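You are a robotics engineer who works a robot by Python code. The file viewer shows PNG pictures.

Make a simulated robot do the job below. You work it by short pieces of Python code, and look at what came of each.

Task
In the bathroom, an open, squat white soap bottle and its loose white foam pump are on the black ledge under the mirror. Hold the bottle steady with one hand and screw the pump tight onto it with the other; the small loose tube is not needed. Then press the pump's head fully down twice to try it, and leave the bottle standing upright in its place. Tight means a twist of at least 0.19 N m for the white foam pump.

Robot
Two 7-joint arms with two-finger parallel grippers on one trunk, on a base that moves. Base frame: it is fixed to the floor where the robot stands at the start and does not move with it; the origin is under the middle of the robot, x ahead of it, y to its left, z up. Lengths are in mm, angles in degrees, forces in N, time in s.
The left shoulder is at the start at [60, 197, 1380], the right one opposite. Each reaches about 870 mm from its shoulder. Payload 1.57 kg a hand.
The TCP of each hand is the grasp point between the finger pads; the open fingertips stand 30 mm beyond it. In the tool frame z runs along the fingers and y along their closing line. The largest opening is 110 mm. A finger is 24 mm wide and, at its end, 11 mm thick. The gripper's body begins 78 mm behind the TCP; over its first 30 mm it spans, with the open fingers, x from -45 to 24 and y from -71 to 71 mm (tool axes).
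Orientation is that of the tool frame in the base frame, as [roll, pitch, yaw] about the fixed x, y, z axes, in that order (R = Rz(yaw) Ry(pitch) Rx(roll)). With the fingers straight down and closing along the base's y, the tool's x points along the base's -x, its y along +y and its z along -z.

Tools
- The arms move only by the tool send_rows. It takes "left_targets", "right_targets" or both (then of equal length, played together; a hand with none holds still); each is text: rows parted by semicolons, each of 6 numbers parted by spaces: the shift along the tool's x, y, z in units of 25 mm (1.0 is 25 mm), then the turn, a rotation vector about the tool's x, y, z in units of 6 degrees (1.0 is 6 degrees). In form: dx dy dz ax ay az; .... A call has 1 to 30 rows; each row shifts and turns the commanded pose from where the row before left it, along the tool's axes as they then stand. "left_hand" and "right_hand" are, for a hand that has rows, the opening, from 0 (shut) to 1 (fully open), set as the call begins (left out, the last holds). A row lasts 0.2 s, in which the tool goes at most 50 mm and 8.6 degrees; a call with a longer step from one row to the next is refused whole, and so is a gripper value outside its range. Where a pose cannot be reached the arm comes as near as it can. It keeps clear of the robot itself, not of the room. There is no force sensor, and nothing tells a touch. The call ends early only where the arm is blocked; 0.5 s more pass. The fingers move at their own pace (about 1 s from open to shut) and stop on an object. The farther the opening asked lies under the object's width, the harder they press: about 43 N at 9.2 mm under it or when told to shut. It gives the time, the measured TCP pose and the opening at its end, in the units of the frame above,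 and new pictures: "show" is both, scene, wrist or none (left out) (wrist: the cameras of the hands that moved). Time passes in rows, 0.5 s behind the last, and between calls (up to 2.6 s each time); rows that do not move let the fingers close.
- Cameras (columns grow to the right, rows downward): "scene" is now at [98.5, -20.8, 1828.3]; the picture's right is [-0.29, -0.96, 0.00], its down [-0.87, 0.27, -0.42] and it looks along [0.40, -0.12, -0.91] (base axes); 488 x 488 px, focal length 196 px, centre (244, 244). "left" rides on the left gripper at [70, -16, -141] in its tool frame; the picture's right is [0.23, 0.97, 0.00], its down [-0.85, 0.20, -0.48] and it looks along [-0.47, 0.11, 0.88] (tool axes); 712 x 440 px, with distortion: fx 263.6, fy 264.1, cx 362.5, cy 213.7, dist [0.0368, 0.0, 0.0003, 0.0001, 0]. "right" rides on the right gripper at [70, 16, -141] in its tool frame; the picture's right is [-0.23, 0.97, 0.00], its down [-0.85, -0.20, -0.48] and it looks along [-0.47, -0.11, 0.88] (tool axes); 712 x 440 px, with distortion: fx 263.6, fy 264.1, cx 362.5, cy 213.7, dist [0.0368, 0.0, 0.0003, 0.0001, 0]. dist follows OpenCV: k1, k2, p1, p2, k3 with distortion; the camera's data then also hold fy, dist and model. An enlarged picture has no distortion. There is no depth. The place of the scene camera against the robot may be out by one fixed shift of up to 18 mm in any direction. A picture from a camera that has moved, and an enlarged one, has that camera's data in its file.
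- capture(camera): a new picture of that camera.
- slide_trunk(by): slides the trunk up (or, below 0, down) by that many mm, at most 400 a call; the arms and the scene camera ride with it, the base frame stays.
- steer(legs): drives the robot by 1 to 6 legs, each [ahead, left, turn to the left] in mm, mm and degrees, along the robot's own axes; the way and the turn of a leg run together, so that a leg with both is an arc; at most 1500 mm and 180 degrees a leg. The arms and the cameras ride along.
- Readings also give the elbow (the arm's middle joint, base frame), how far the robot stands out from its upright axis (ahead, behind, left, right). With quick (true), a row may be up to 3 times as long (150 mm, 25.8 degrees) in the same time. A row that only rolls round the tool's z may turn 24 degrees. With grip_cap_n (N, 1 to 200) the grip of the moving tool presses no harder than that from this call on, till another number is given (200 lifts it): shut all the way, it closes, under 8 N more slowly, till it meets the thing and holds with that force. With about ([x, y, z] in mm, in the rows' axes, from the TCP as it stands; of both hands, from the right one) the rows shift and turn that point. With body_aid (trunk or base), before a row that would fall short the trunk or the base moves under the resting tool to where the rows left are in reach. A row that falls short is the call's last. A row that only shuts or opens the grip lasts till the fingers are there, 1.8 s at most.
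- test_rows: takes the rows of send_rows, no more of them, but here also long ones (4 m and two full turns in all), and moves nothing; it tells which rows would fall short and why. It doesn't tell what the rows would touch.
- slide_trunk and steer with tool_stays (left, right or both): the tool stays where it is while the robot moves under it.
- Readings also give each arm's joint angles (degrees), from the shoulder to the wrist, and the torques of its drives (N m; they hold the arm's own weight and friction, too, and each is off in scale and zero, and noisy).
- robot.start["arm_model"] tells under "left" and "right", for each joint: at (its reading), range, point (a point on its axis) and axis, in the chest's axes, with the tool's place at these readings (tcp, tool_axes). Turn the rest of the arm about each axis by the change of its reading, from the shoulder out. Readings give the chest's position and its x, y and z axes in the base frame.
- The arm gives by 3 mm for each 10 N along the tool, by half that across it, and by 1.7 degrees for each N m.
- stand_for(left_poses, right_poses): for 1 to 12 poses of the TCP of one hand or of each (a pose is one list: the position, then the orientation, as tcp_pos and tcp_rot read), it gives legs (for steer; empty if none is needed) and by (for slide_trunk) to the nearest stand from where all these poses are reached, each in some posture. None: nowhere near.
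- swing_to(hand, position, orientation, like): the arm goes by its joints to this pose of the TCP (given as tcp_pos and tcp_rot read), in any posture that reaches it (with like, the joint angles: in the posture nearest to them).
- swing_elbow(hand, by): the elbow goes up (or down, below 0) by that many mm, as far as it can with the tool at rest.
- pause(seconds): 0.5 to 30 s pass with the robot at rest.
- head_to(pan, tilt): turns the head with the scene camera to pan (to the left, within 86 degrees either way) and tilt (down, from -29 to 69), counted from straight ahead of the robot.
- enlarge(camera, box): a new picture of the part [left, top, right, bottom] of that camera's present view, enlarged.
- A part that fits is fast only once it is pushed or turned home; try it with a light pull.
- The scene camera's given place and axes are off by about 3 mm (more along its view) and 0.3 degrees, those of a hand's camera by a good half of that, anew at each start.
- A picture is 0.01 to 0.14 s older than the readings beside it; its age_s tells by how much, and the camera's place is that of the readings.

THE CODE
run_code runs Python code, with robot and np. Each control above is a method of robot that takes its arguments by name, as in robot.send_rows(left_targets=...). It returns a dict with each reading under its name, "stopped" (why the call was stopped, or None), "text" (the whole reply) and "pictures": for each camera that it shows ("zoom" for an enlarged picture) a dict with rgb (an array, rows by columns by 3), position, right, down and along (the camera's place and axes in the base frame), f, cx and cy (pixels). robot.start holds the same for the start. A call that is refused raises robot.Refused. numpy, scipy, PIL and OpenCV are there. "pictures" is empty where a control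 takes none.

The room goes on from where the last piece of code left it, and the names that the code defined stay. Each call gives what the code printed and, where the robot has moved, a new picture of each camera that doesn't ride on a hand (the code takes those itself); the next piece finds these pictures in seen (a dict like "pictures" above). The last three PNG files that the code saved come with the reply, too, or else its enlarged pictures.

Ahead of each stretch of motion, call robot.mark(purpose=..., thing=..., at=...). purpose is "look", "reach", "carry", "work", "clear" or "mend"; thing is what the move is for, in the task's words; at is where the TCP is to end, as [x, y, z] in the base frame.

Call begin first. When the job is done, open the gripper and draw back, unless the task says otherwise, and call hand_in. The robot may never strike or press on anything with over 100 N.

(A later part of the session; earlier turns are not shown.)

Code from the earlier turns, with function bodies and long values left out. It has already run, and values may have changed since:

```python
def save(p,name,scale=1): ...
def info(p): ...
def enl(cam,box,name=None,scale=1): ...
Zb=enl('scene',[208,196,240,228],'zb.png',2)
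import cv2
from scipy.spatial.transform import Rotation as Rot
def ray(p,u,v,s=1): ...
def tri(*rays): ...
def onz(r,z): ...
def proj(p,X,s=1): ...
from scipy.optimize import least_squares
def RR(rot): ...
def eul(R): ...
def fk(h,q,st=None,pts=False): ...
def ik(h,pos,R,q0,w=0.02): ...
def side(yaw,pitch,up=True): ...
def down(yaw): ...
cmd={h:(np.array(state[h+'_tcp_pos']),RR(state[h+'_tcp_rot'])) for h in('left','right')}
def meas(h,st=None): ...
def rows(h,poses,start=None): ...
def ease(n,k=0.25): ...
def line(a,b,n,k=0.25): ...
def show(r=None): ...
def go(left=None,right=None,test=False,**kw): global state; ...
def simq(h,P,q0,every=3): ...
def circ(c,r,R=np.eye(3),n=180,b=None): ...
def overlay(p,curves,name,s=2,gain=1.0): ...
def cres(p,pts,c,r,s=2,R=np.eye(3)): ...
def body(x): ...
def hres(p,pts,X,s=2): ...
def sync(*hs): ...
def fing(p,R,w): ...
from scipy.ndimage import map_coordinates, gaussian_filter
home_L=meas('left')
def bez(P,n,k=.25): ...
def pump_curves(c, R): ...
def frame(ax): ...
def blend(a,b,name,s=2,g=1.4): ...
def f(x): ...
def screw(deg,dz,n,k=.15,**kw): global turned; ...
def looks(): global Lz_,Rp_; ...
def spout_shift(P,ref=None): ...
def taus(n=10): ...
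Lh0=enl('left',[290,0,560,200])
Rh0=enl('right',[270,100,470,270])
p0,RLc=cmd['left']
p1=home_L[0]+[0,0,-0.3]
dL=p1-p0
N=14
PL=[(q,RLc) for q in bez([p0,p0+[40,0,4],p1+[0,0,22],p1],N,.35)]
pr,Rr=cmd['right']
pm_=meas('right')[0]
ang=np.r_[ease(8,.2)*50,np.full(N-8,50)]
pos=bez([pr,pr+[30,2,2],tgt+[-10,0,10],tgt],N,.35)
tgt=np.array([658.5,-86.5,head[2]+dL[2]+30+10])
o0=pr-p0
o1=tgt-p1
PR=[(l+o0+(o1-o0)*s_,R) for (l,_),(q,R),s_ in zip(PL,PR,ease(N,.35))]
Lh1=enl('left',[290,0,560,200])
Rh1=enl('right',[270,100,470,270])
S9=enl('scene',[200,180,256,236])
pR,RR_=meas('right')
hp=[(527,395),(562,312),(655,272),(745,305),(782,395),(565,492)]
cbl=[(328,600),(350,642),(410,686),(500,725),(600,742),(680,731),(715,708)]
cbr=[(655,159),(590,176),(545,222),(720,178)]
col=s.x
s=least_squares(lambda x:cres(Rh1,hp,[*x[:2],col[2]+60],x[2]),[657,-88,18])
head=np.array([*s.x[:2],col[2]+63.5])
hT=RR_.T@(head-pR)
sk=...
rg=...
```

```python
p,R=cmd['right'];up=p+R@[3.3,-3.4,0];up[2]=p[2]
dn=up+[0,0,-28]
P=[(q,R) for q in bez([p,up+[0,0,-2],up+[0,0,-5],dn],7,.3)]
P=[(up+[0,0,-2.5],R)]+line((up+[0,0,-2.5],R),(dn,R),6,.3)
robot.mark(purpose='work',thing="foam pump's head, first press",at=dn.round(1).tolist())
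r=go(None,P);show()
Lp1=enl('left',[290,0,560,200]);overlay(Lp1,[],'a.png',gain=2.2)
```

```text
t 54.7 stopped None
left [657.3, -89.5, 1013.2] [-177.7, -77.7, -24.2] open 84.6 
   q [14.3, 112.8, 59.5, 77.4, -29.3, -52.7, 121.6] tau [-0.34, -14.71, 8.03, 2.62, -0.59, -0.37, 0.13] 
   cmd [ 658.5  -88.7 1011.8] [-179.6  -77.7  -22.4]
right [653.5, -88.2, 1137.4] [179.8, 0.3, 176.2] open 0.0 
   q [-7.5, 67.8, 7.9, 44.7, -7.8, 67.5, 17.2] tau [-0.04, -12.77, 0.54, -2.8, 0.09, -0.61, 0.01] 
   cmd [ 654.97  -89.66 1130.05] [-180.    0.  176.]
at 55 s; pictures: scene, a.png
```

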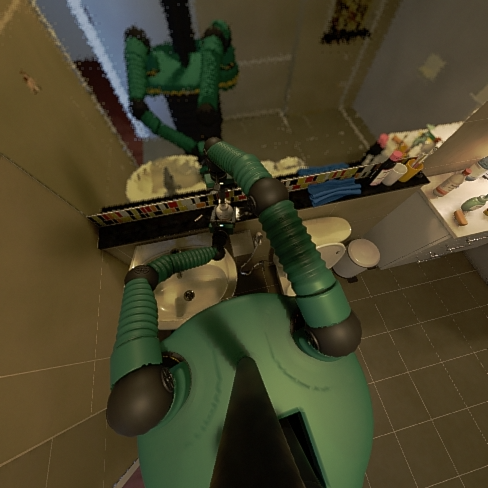

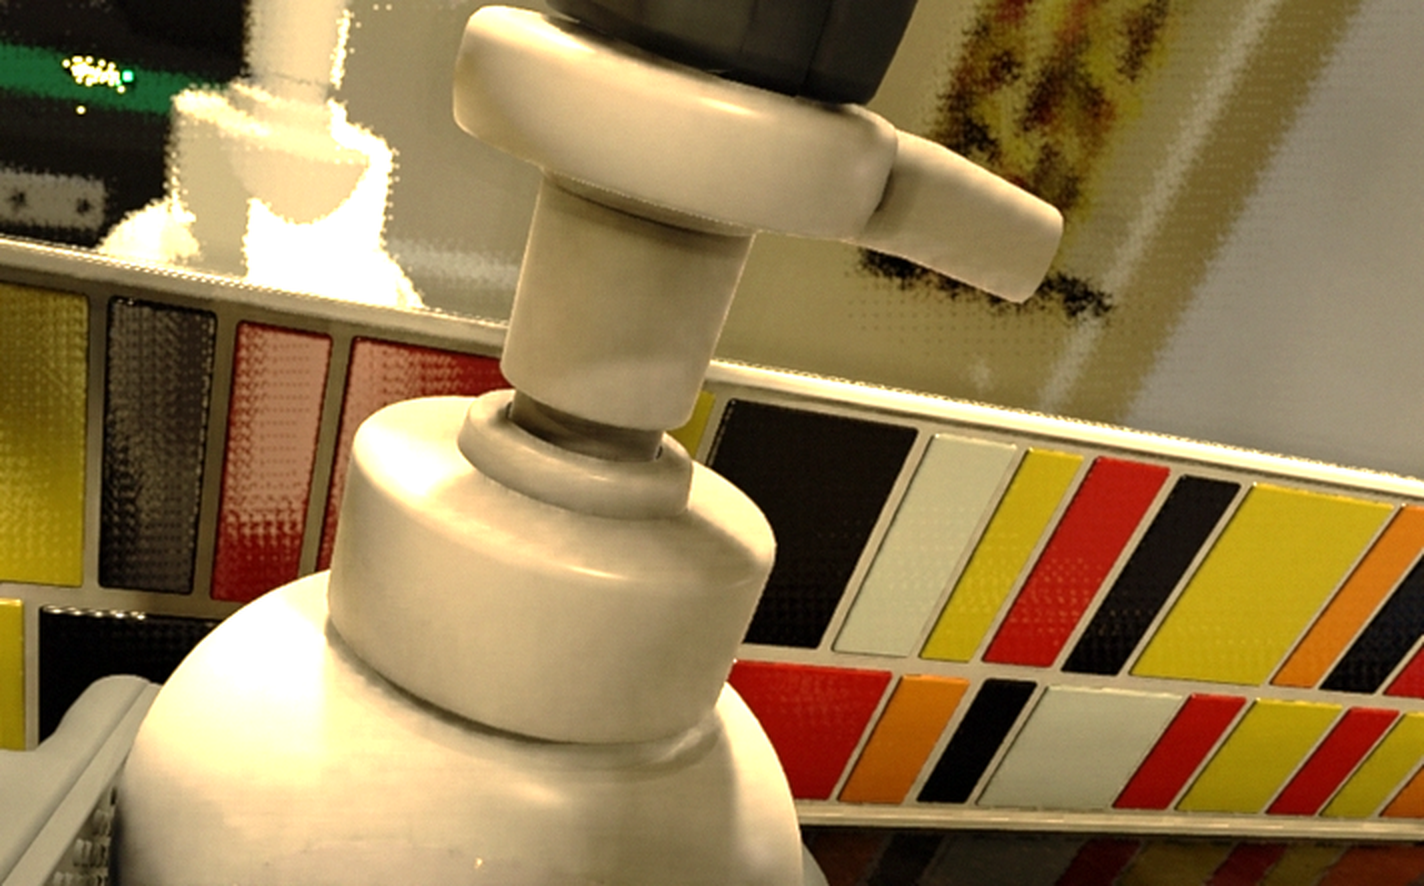

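```python
def skirt(P):
    # height of the skirt's front foot along the stem, by the dark band under it
    g=P['rgb'].astype(float).mean(2);zz=np.arange(1074,1096,.1)
    v=np.array(P['position'])[:2]-col[:2];v/=np.linalg.norm(v)
    uv=proj(P,np.c_[np.tile(col[:2]+v*9.27,(len(zz),1)),zz]);return zz,map_coordinates(g,[uv[:,1],uv[:,0]],order=1)
dn2=dn+[0,0,-8]
r=go(None,line(cmd['right'],(dn2,R),3,.3));show()
Lp2_=enl('left',[290,0,560,200]);overlay(Lp2_,[],'a.png',gain=2.2)
Lp2z=enl('left',[360,60,450,130]);overlay(Lp2z,[],'b.png',gain=2.2)
```

```text
t 55.5 stopped None
left [657.4, -89.5, 1013.2] [-178.0, -77.8, -23.9] open 84.6 
   q [14.1, 112.9, 59.6, 76.9, -29.3, -52.4, 121.8] tau [-1.18, -14.4, 8.63, 3.3, -1.1, -0.57, 0.12] 
   cmd [ 658.5  -88.7 1011.8] [-179.6  -77.7  -22.4]
right [653.5, -88.2, 1133.9] [179.7, 0.2, 176.2] open 0.0 
   q [-7.5, 68.8, 7.9, 43.4, -7.7, 67.9, 17.1] tau [-0.15, -7.49, 0.14, -0.89, -0.11, -1.57, 0.0] 
   cmd [ 654.97  -89.66 1122.05] [-180.    0.  176.]
at 56 s; pictures: scene, a.png, b.png
```

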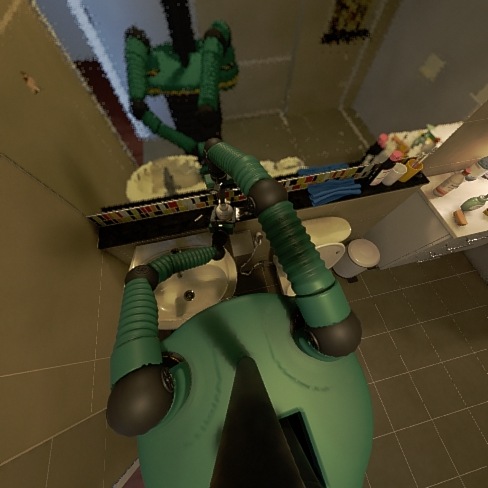

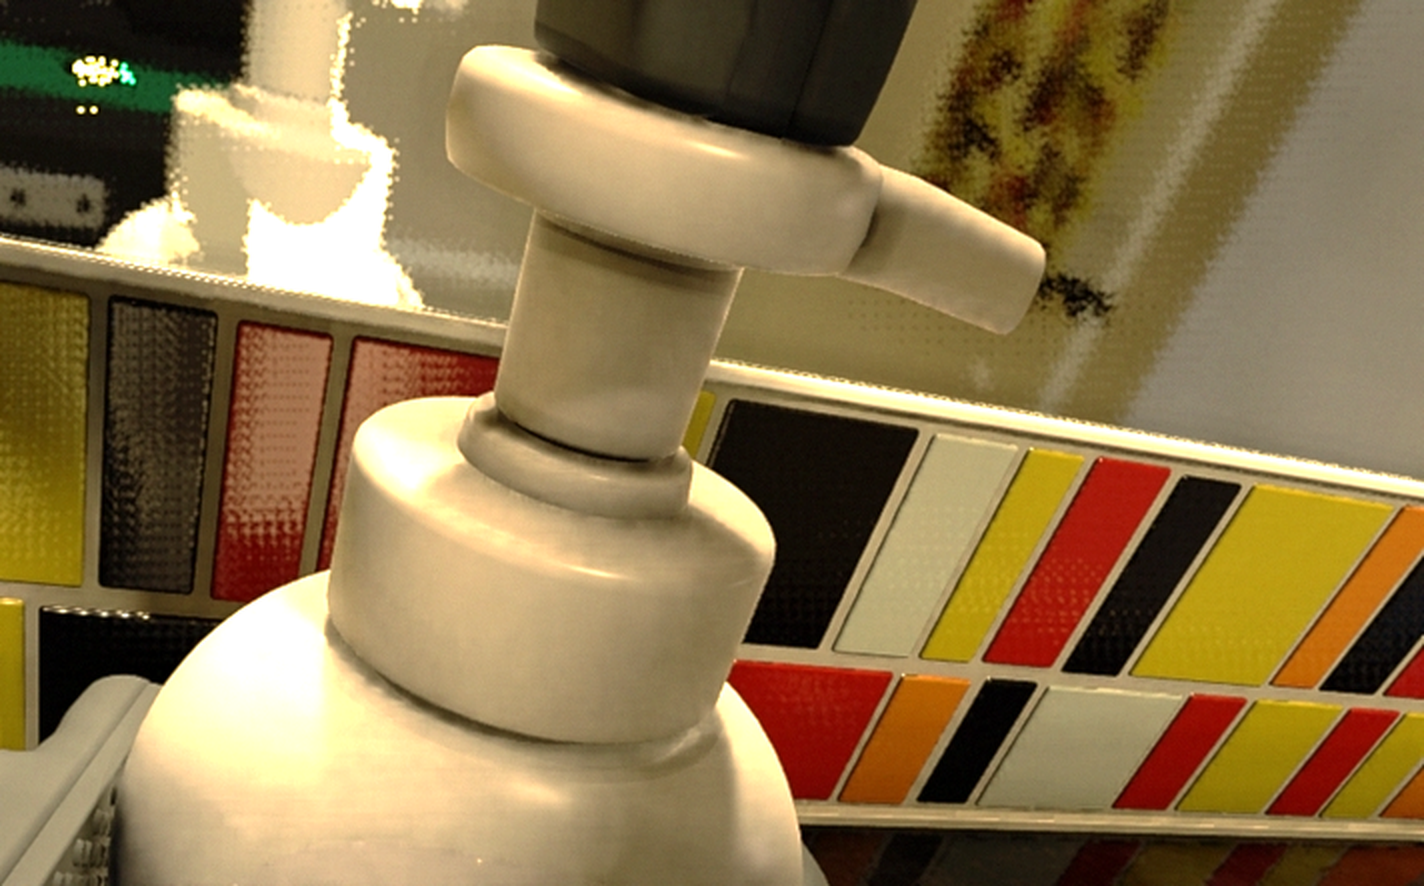

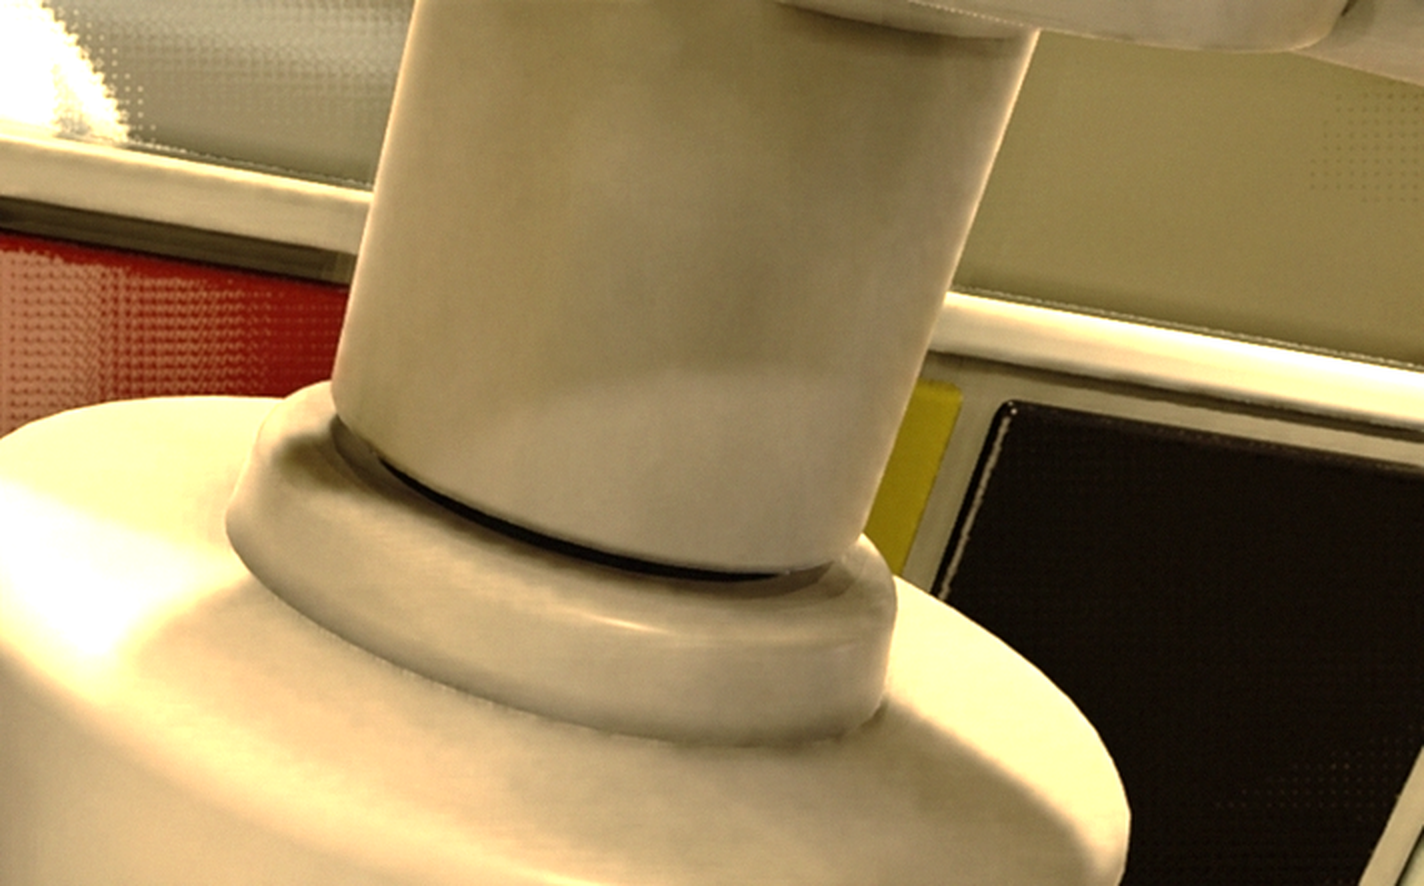

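```python
dn3=dn2+[0,0,-3]
r=go(None,line(cmd['right'],(dn3,R),2,.3));show()
Lp3z=enl('left',[360,60,450,130]);blend(Lp2z,Lp3z,'b.png',g=2.2)
```

```text
t 56.2 stopped None
left [657.4, -89.5, 1013.1] [-177.8, -77.8, -24.1] open 84.6 
   q [14.0, 112.9, 59.6, 76.7, -29.3, -52.3, 121.9] tau [-0.95, -14.72, 8.74, 3.71, -1.15, -0.63, 0.12] 
   cmd [ 658.5  -88.7 1011.8] [-179.6  -77.7  -22.4]
right [653.4, -88.3, 1133.7] [179.7, 0.3, 176.2] open 0.0 
   q [-7.5, 69.1, 7.9, 43.0, -7.7, 68.0, 17.0] tau [-0.07, -3.85, 0.02, 0.51, -0.06, -1.9, 0.02] 
   cmd [ 654.97  -89.66 1119.05] [-180.    0.  176.]
at 56 s; pictures: scene, b.png
```

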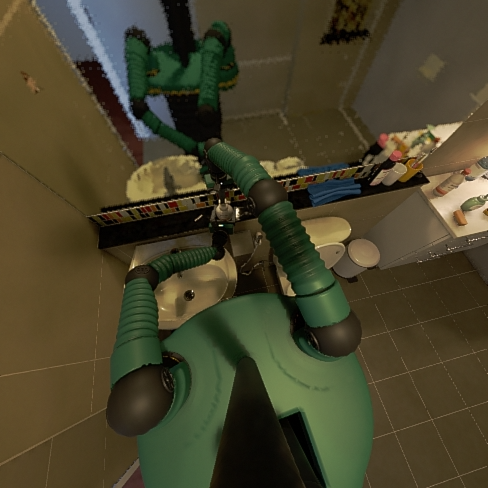

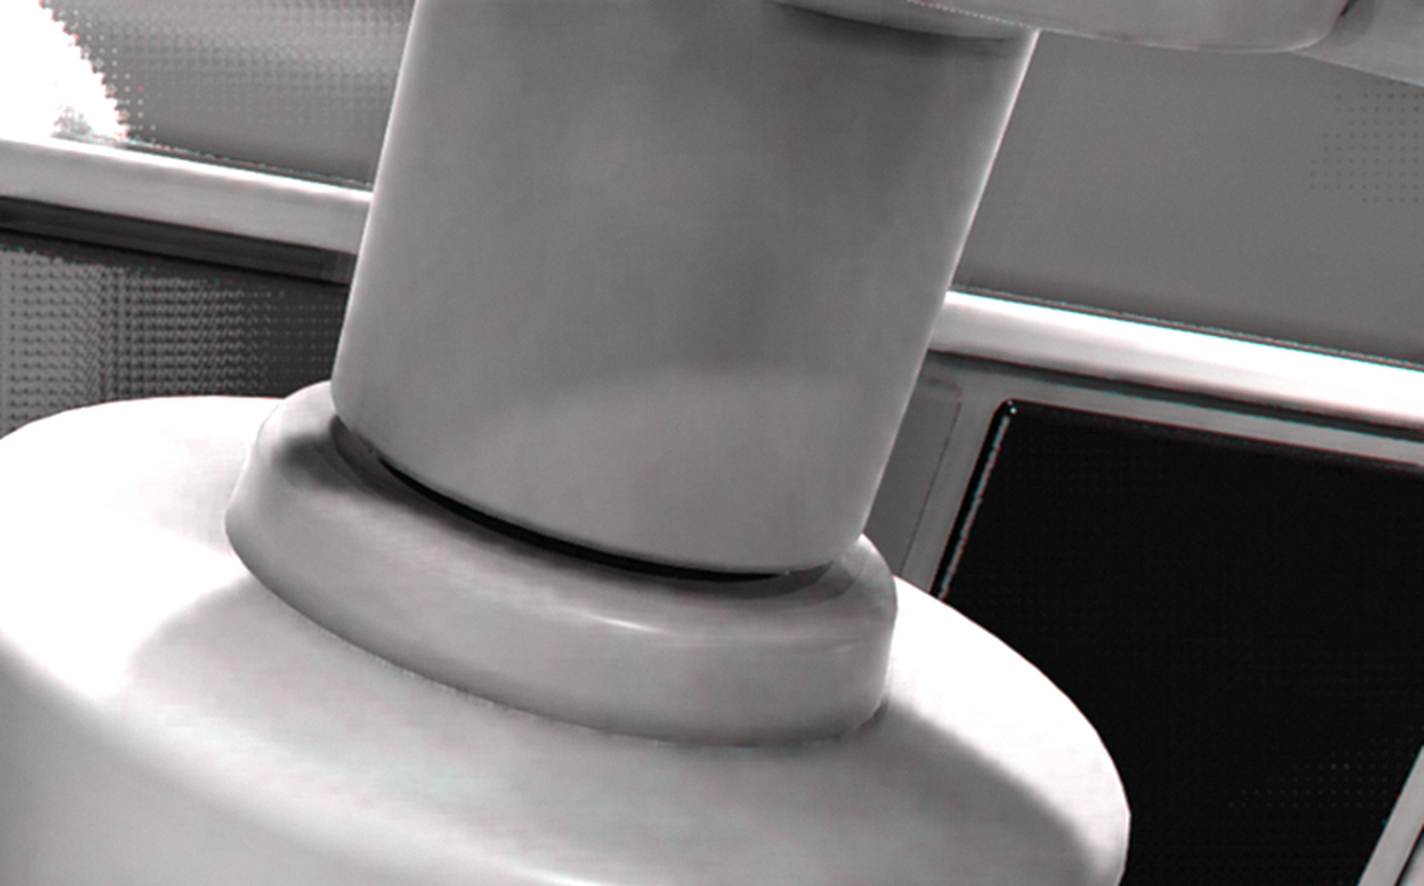

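```python
up2=up+[0,0,-2]
robot.mark(purpose='work',thing="foam pump's head, let up after the first press",at=up2.round(1).tolist())
r=go(None,line(cmd['right'],(up2,R),5,.3));show()
Lu=enl('left',[290,0,560,200]);blend(Lh1,Lu,'a.png',g=2.2)
def headshift(P):
    g=lambda p:np.hypot(*np.gradient(gaussian_filter(p['rgb'].astype(np.float32).mean(2),1))).astype(np.float32)
    m=cv2.matchTemplate(g(P)[80:260,230:400],g(Lh1)[100:155,260:378],cv2.TM_CCOEFF_NORMED);_,v,_,l=cv2.minMaxLoc(m);return l[0]+230-260,l[1]+80-100,round(v,2)
hs=headshift(Lu);print(hs)
if abs(hs[1])<=3:
    t=dn2+[0,0,-1]
    robot.mark(purpose='work',thing="foam pump's head, second press",at=t.round(1).tolist())
    r=go(None,line(cmd['right'],(t,R),7,.3));show()
    Lp4z=enl('left',[360,60,450,130]);blend(Lp3z,Lp4z,'b.png',g=2.2)
```

```text
t 57.8 stopped None
left [657.5, -89.3, 1013.3] [-179.0, -77.7, -22.9] open 84.6 
   q [14.5, 112.7, 59.6, 77.9, -29.2, -53.0, 121.5] tau [0.72, -14.72, 7.55, 1.44, -0.39, -0.51, 0.0] 
   cmd [ 658.5  -88.7 1011.8] [-179.6  -77.7  -22.4]
right [655.0, -88.7, 1156.3] [179.7, 0.2, 176.2] open 0.0 
   q [-7.4, 65.6, 7.9, 45.0, -7.5, 69.3, 17.1] tau [-0.11, -19.88, 0.75, -5.72, 0.02, 0.02, 0.04] 
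   cmd [ 654.97  -89.66 1156.05] [-180.    0.  176.]
(0, 1, 0.94)
t 59.3 stopped None
left [657.3, -89.4, 1013.1] [-177.6, -77.9, -24.3] open 84.6 
   q [14.1, 112.9, 59.5, 77.0, -29.5, -52.6, 121.9] tau [-1.09, -14.9, 9.22, 3.3, -1.12, -0.5, 0.16] 
   cmd [ 658.5  -88.7 1011.8] [-179.6  -77.7  -22.4]
right [652.4, -87.9, 1133.8] [179.6, 0.6, 176.2] open 0.0 
   q [-7.5, 68.1, 7.6, 44.8, -7.6, 66.8, 17.1] tau [-0.98, -5.53, 0.75, 0.87, 0.3, -0.43, -0.02] 
   cmd [ 654.97  -89.66 1121.05] [-180.    0.  176.]
at 59 s; pictures: scene, a.png, b.png
```

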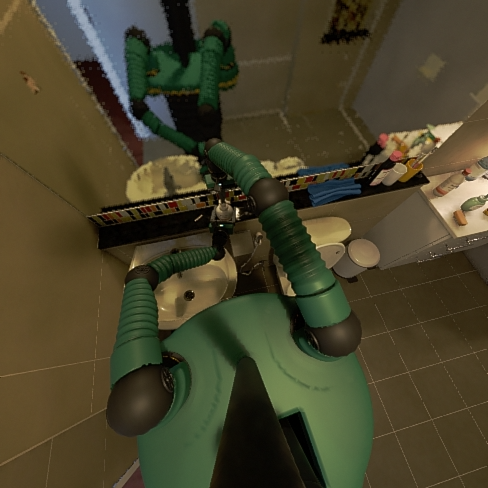

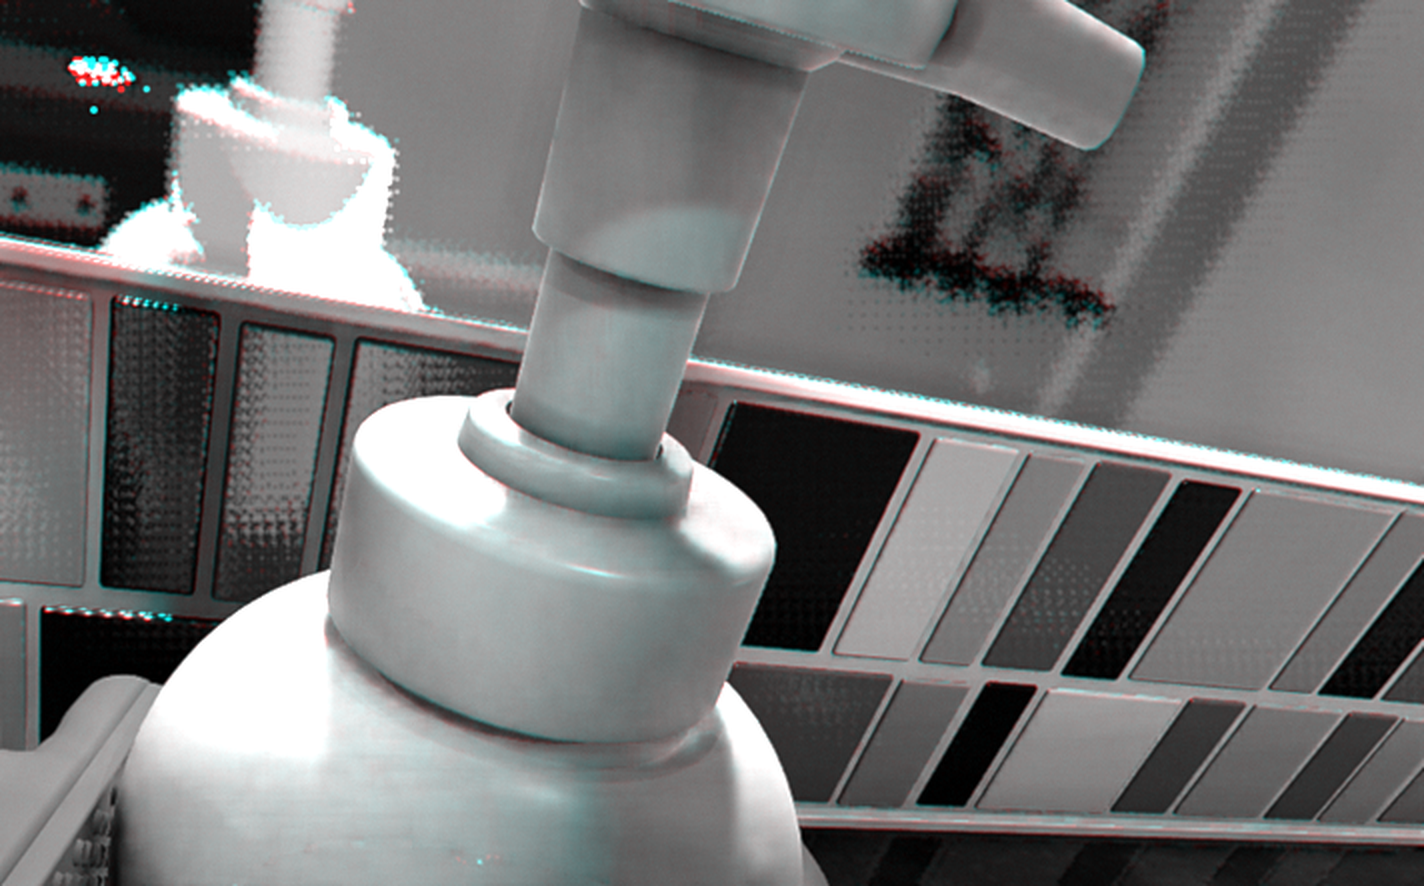

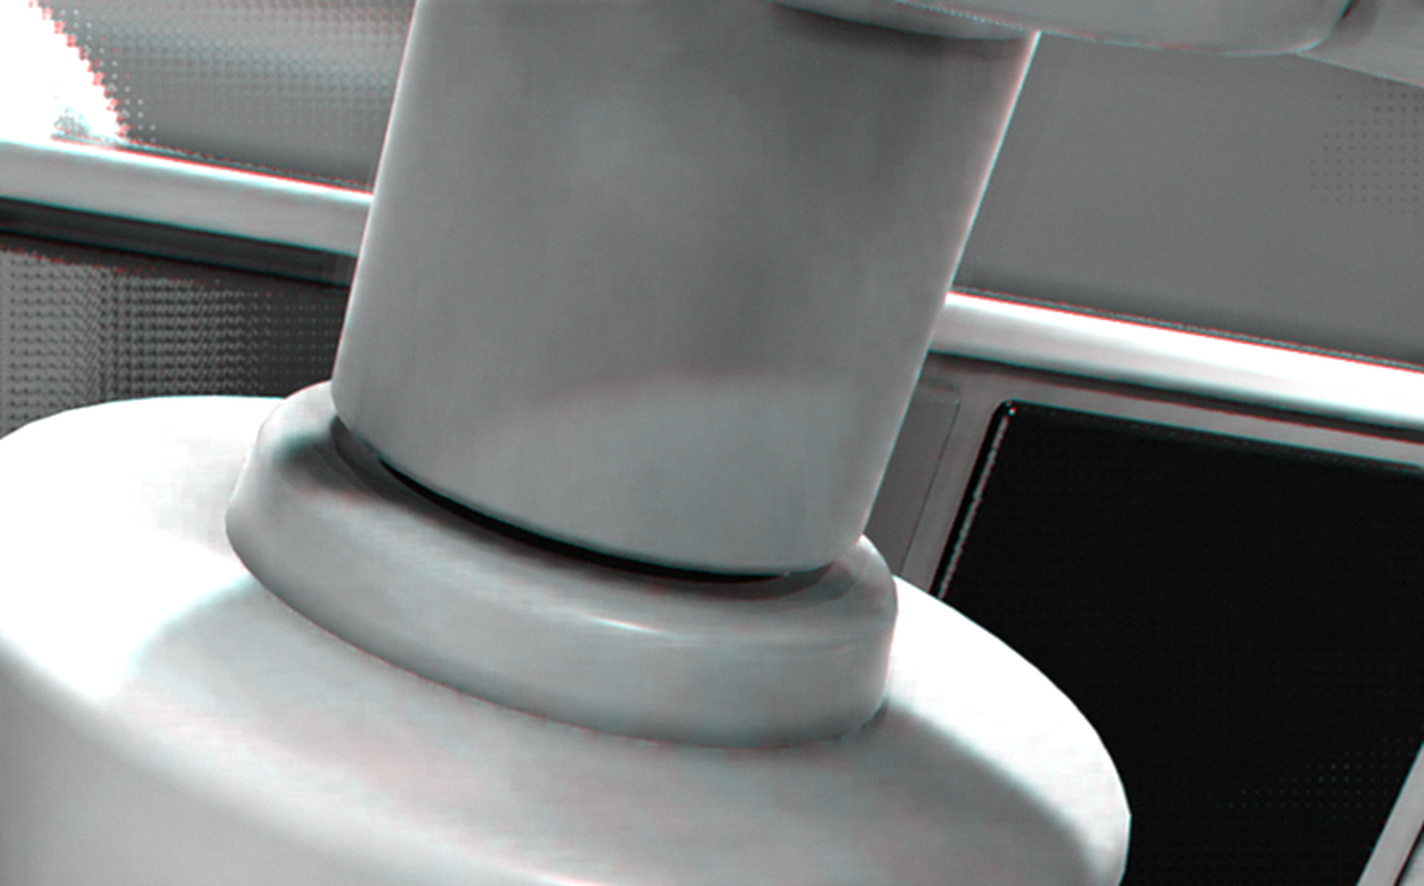

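```python
t=up+[0,0,18]
robot.mark(purpose='clear',thing="foam pump's head",at=t.round(1).tolist())
r=go(None,line(cmd['right'],(t,R),6,.3))
pl,Rl=cmd['left'];tl=pl-135*Rl[:,2]+[0,0,15]
PL=[(pl,Rl)]*3+[(q,Rl) for q in bez([pl,pl-70*Rl[:,2],tl],9,.3)]
tr=np.array([535,-195,1235.])
PR=[(q,R) for q in bez([t,t+[-30,-15,40],tr],12,.3)]
robot.mark(purpose='clear',thing='soap bottle',at=tl.round(1).tolist())
r=go(PL,PR,left_hand=1.0,right_hand=1.0,show='both');show()
Le=enl('left',[270,20,450,210]);overlay(Le,[circ([658.5,-87.7,1054],21.4),circ([658.5,-87.7,1114],18.3)],'a.png',gain=1.6)
Se=enl('scene',[190,170,280,260]);save(Se,'b.png',2)
Ze=enl('scene',[208,196,240,228]);blend(Zb,Ze,'c.png',g=1.2)
```

```text
t 63.9 stopped None
left [536.5, -38.8, 1056.4] [-179.0, -77.7, -23.0] open 109.7 
   q [30.8, 108.2, 50.3, 113.6, -30.5, -72.3, 112.9] tau [-0.07, -11.34, 8.31, 3.39, -1.04, -0.39, 0.02] 
   cmd [ 536.2   -39.31 1055.56] [-179.6  -77.7  -22.4]
right [535.7, -194.2, 1234.3] [179.7, 0.4, 176.3] open 109.9 
   q [7.7, 32.6, 10.7, 92.2, -6.6, 55.5, 8.8] tau [-0.35, -14.43, 0.91, -5.31, -0.06, 0.07, 0.09] 
   cmd [ 535. -195. 1235.] [-180.    0.  176.]
at 64 s; pictures: scene, a.png, b.png, c.png
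```

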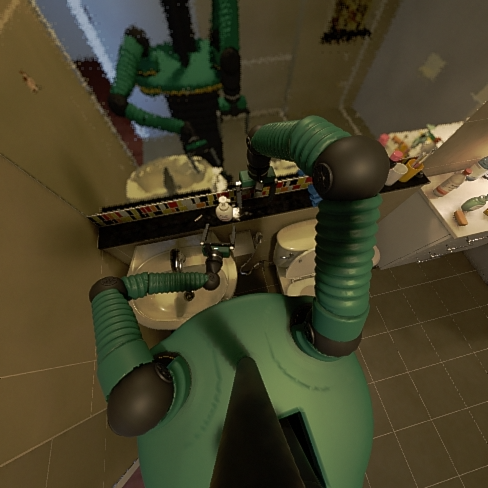

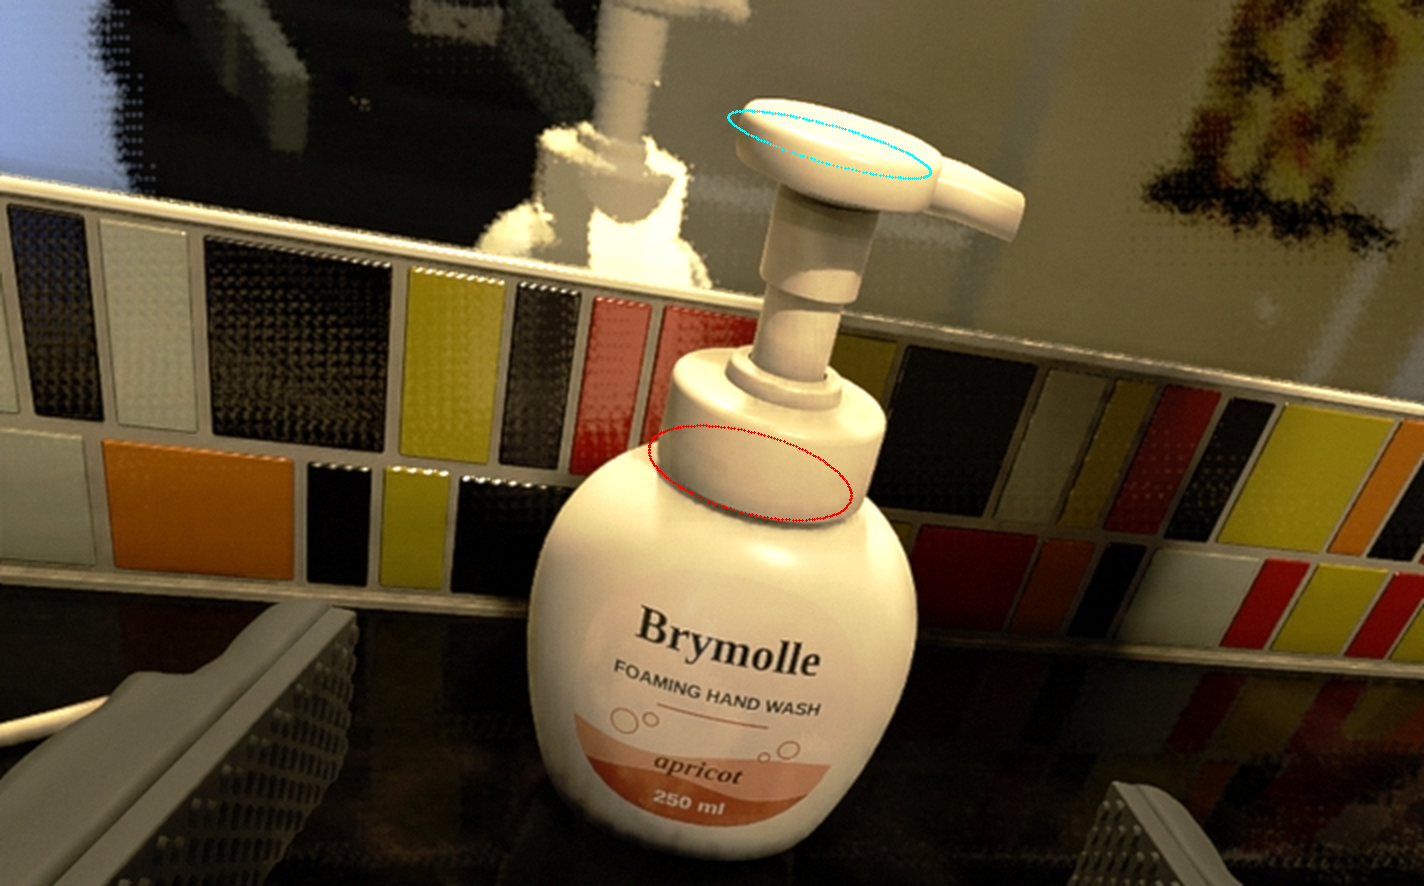

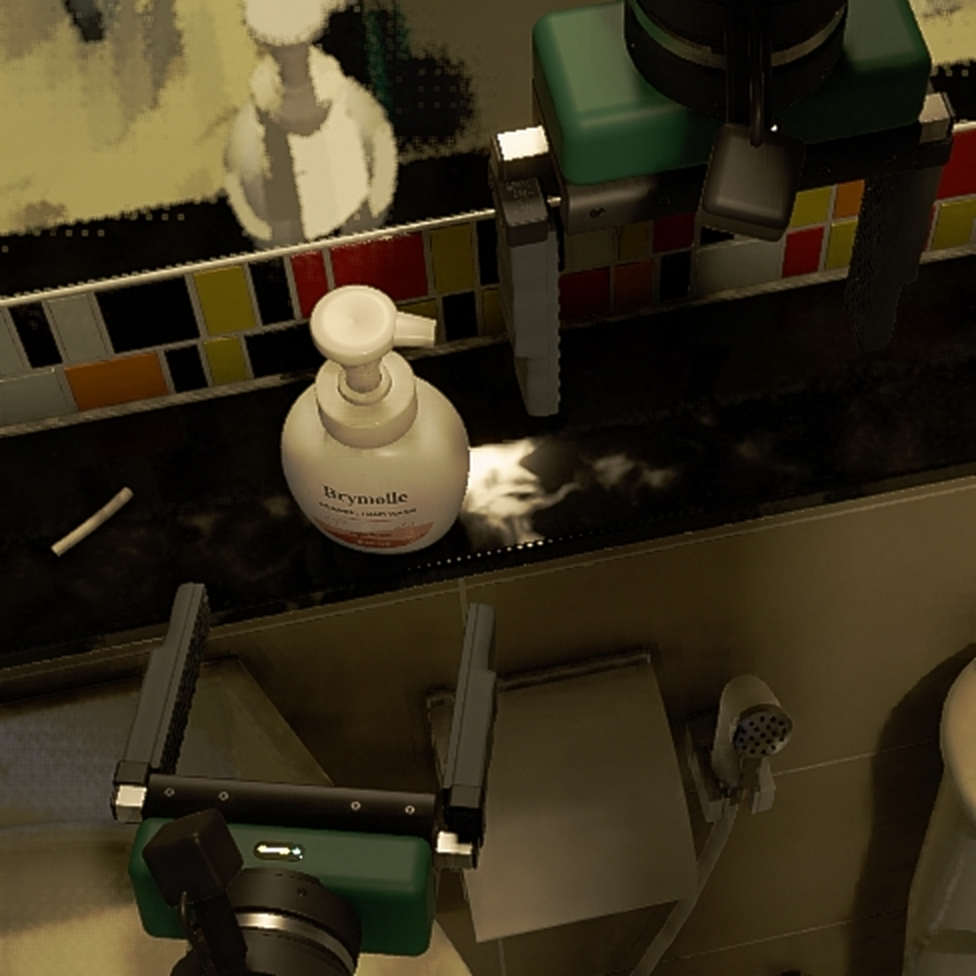

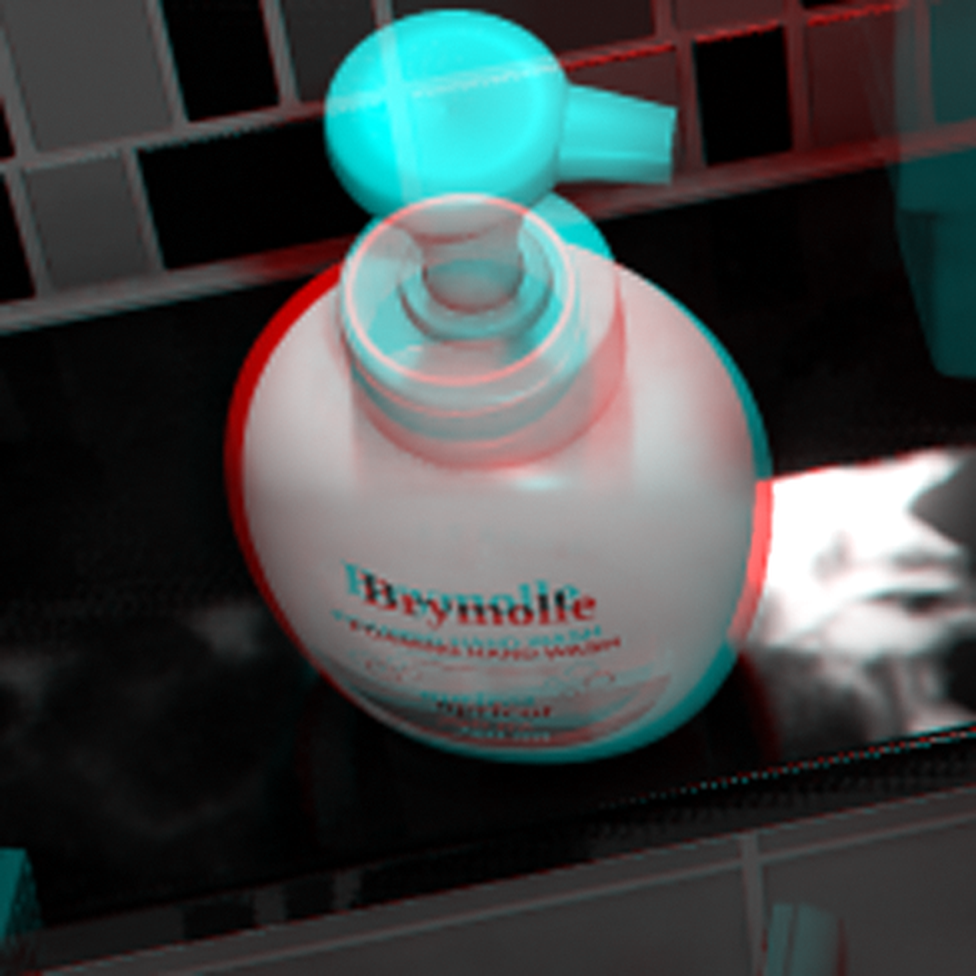

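Request:
hand_in()

```text
Handed in.
```

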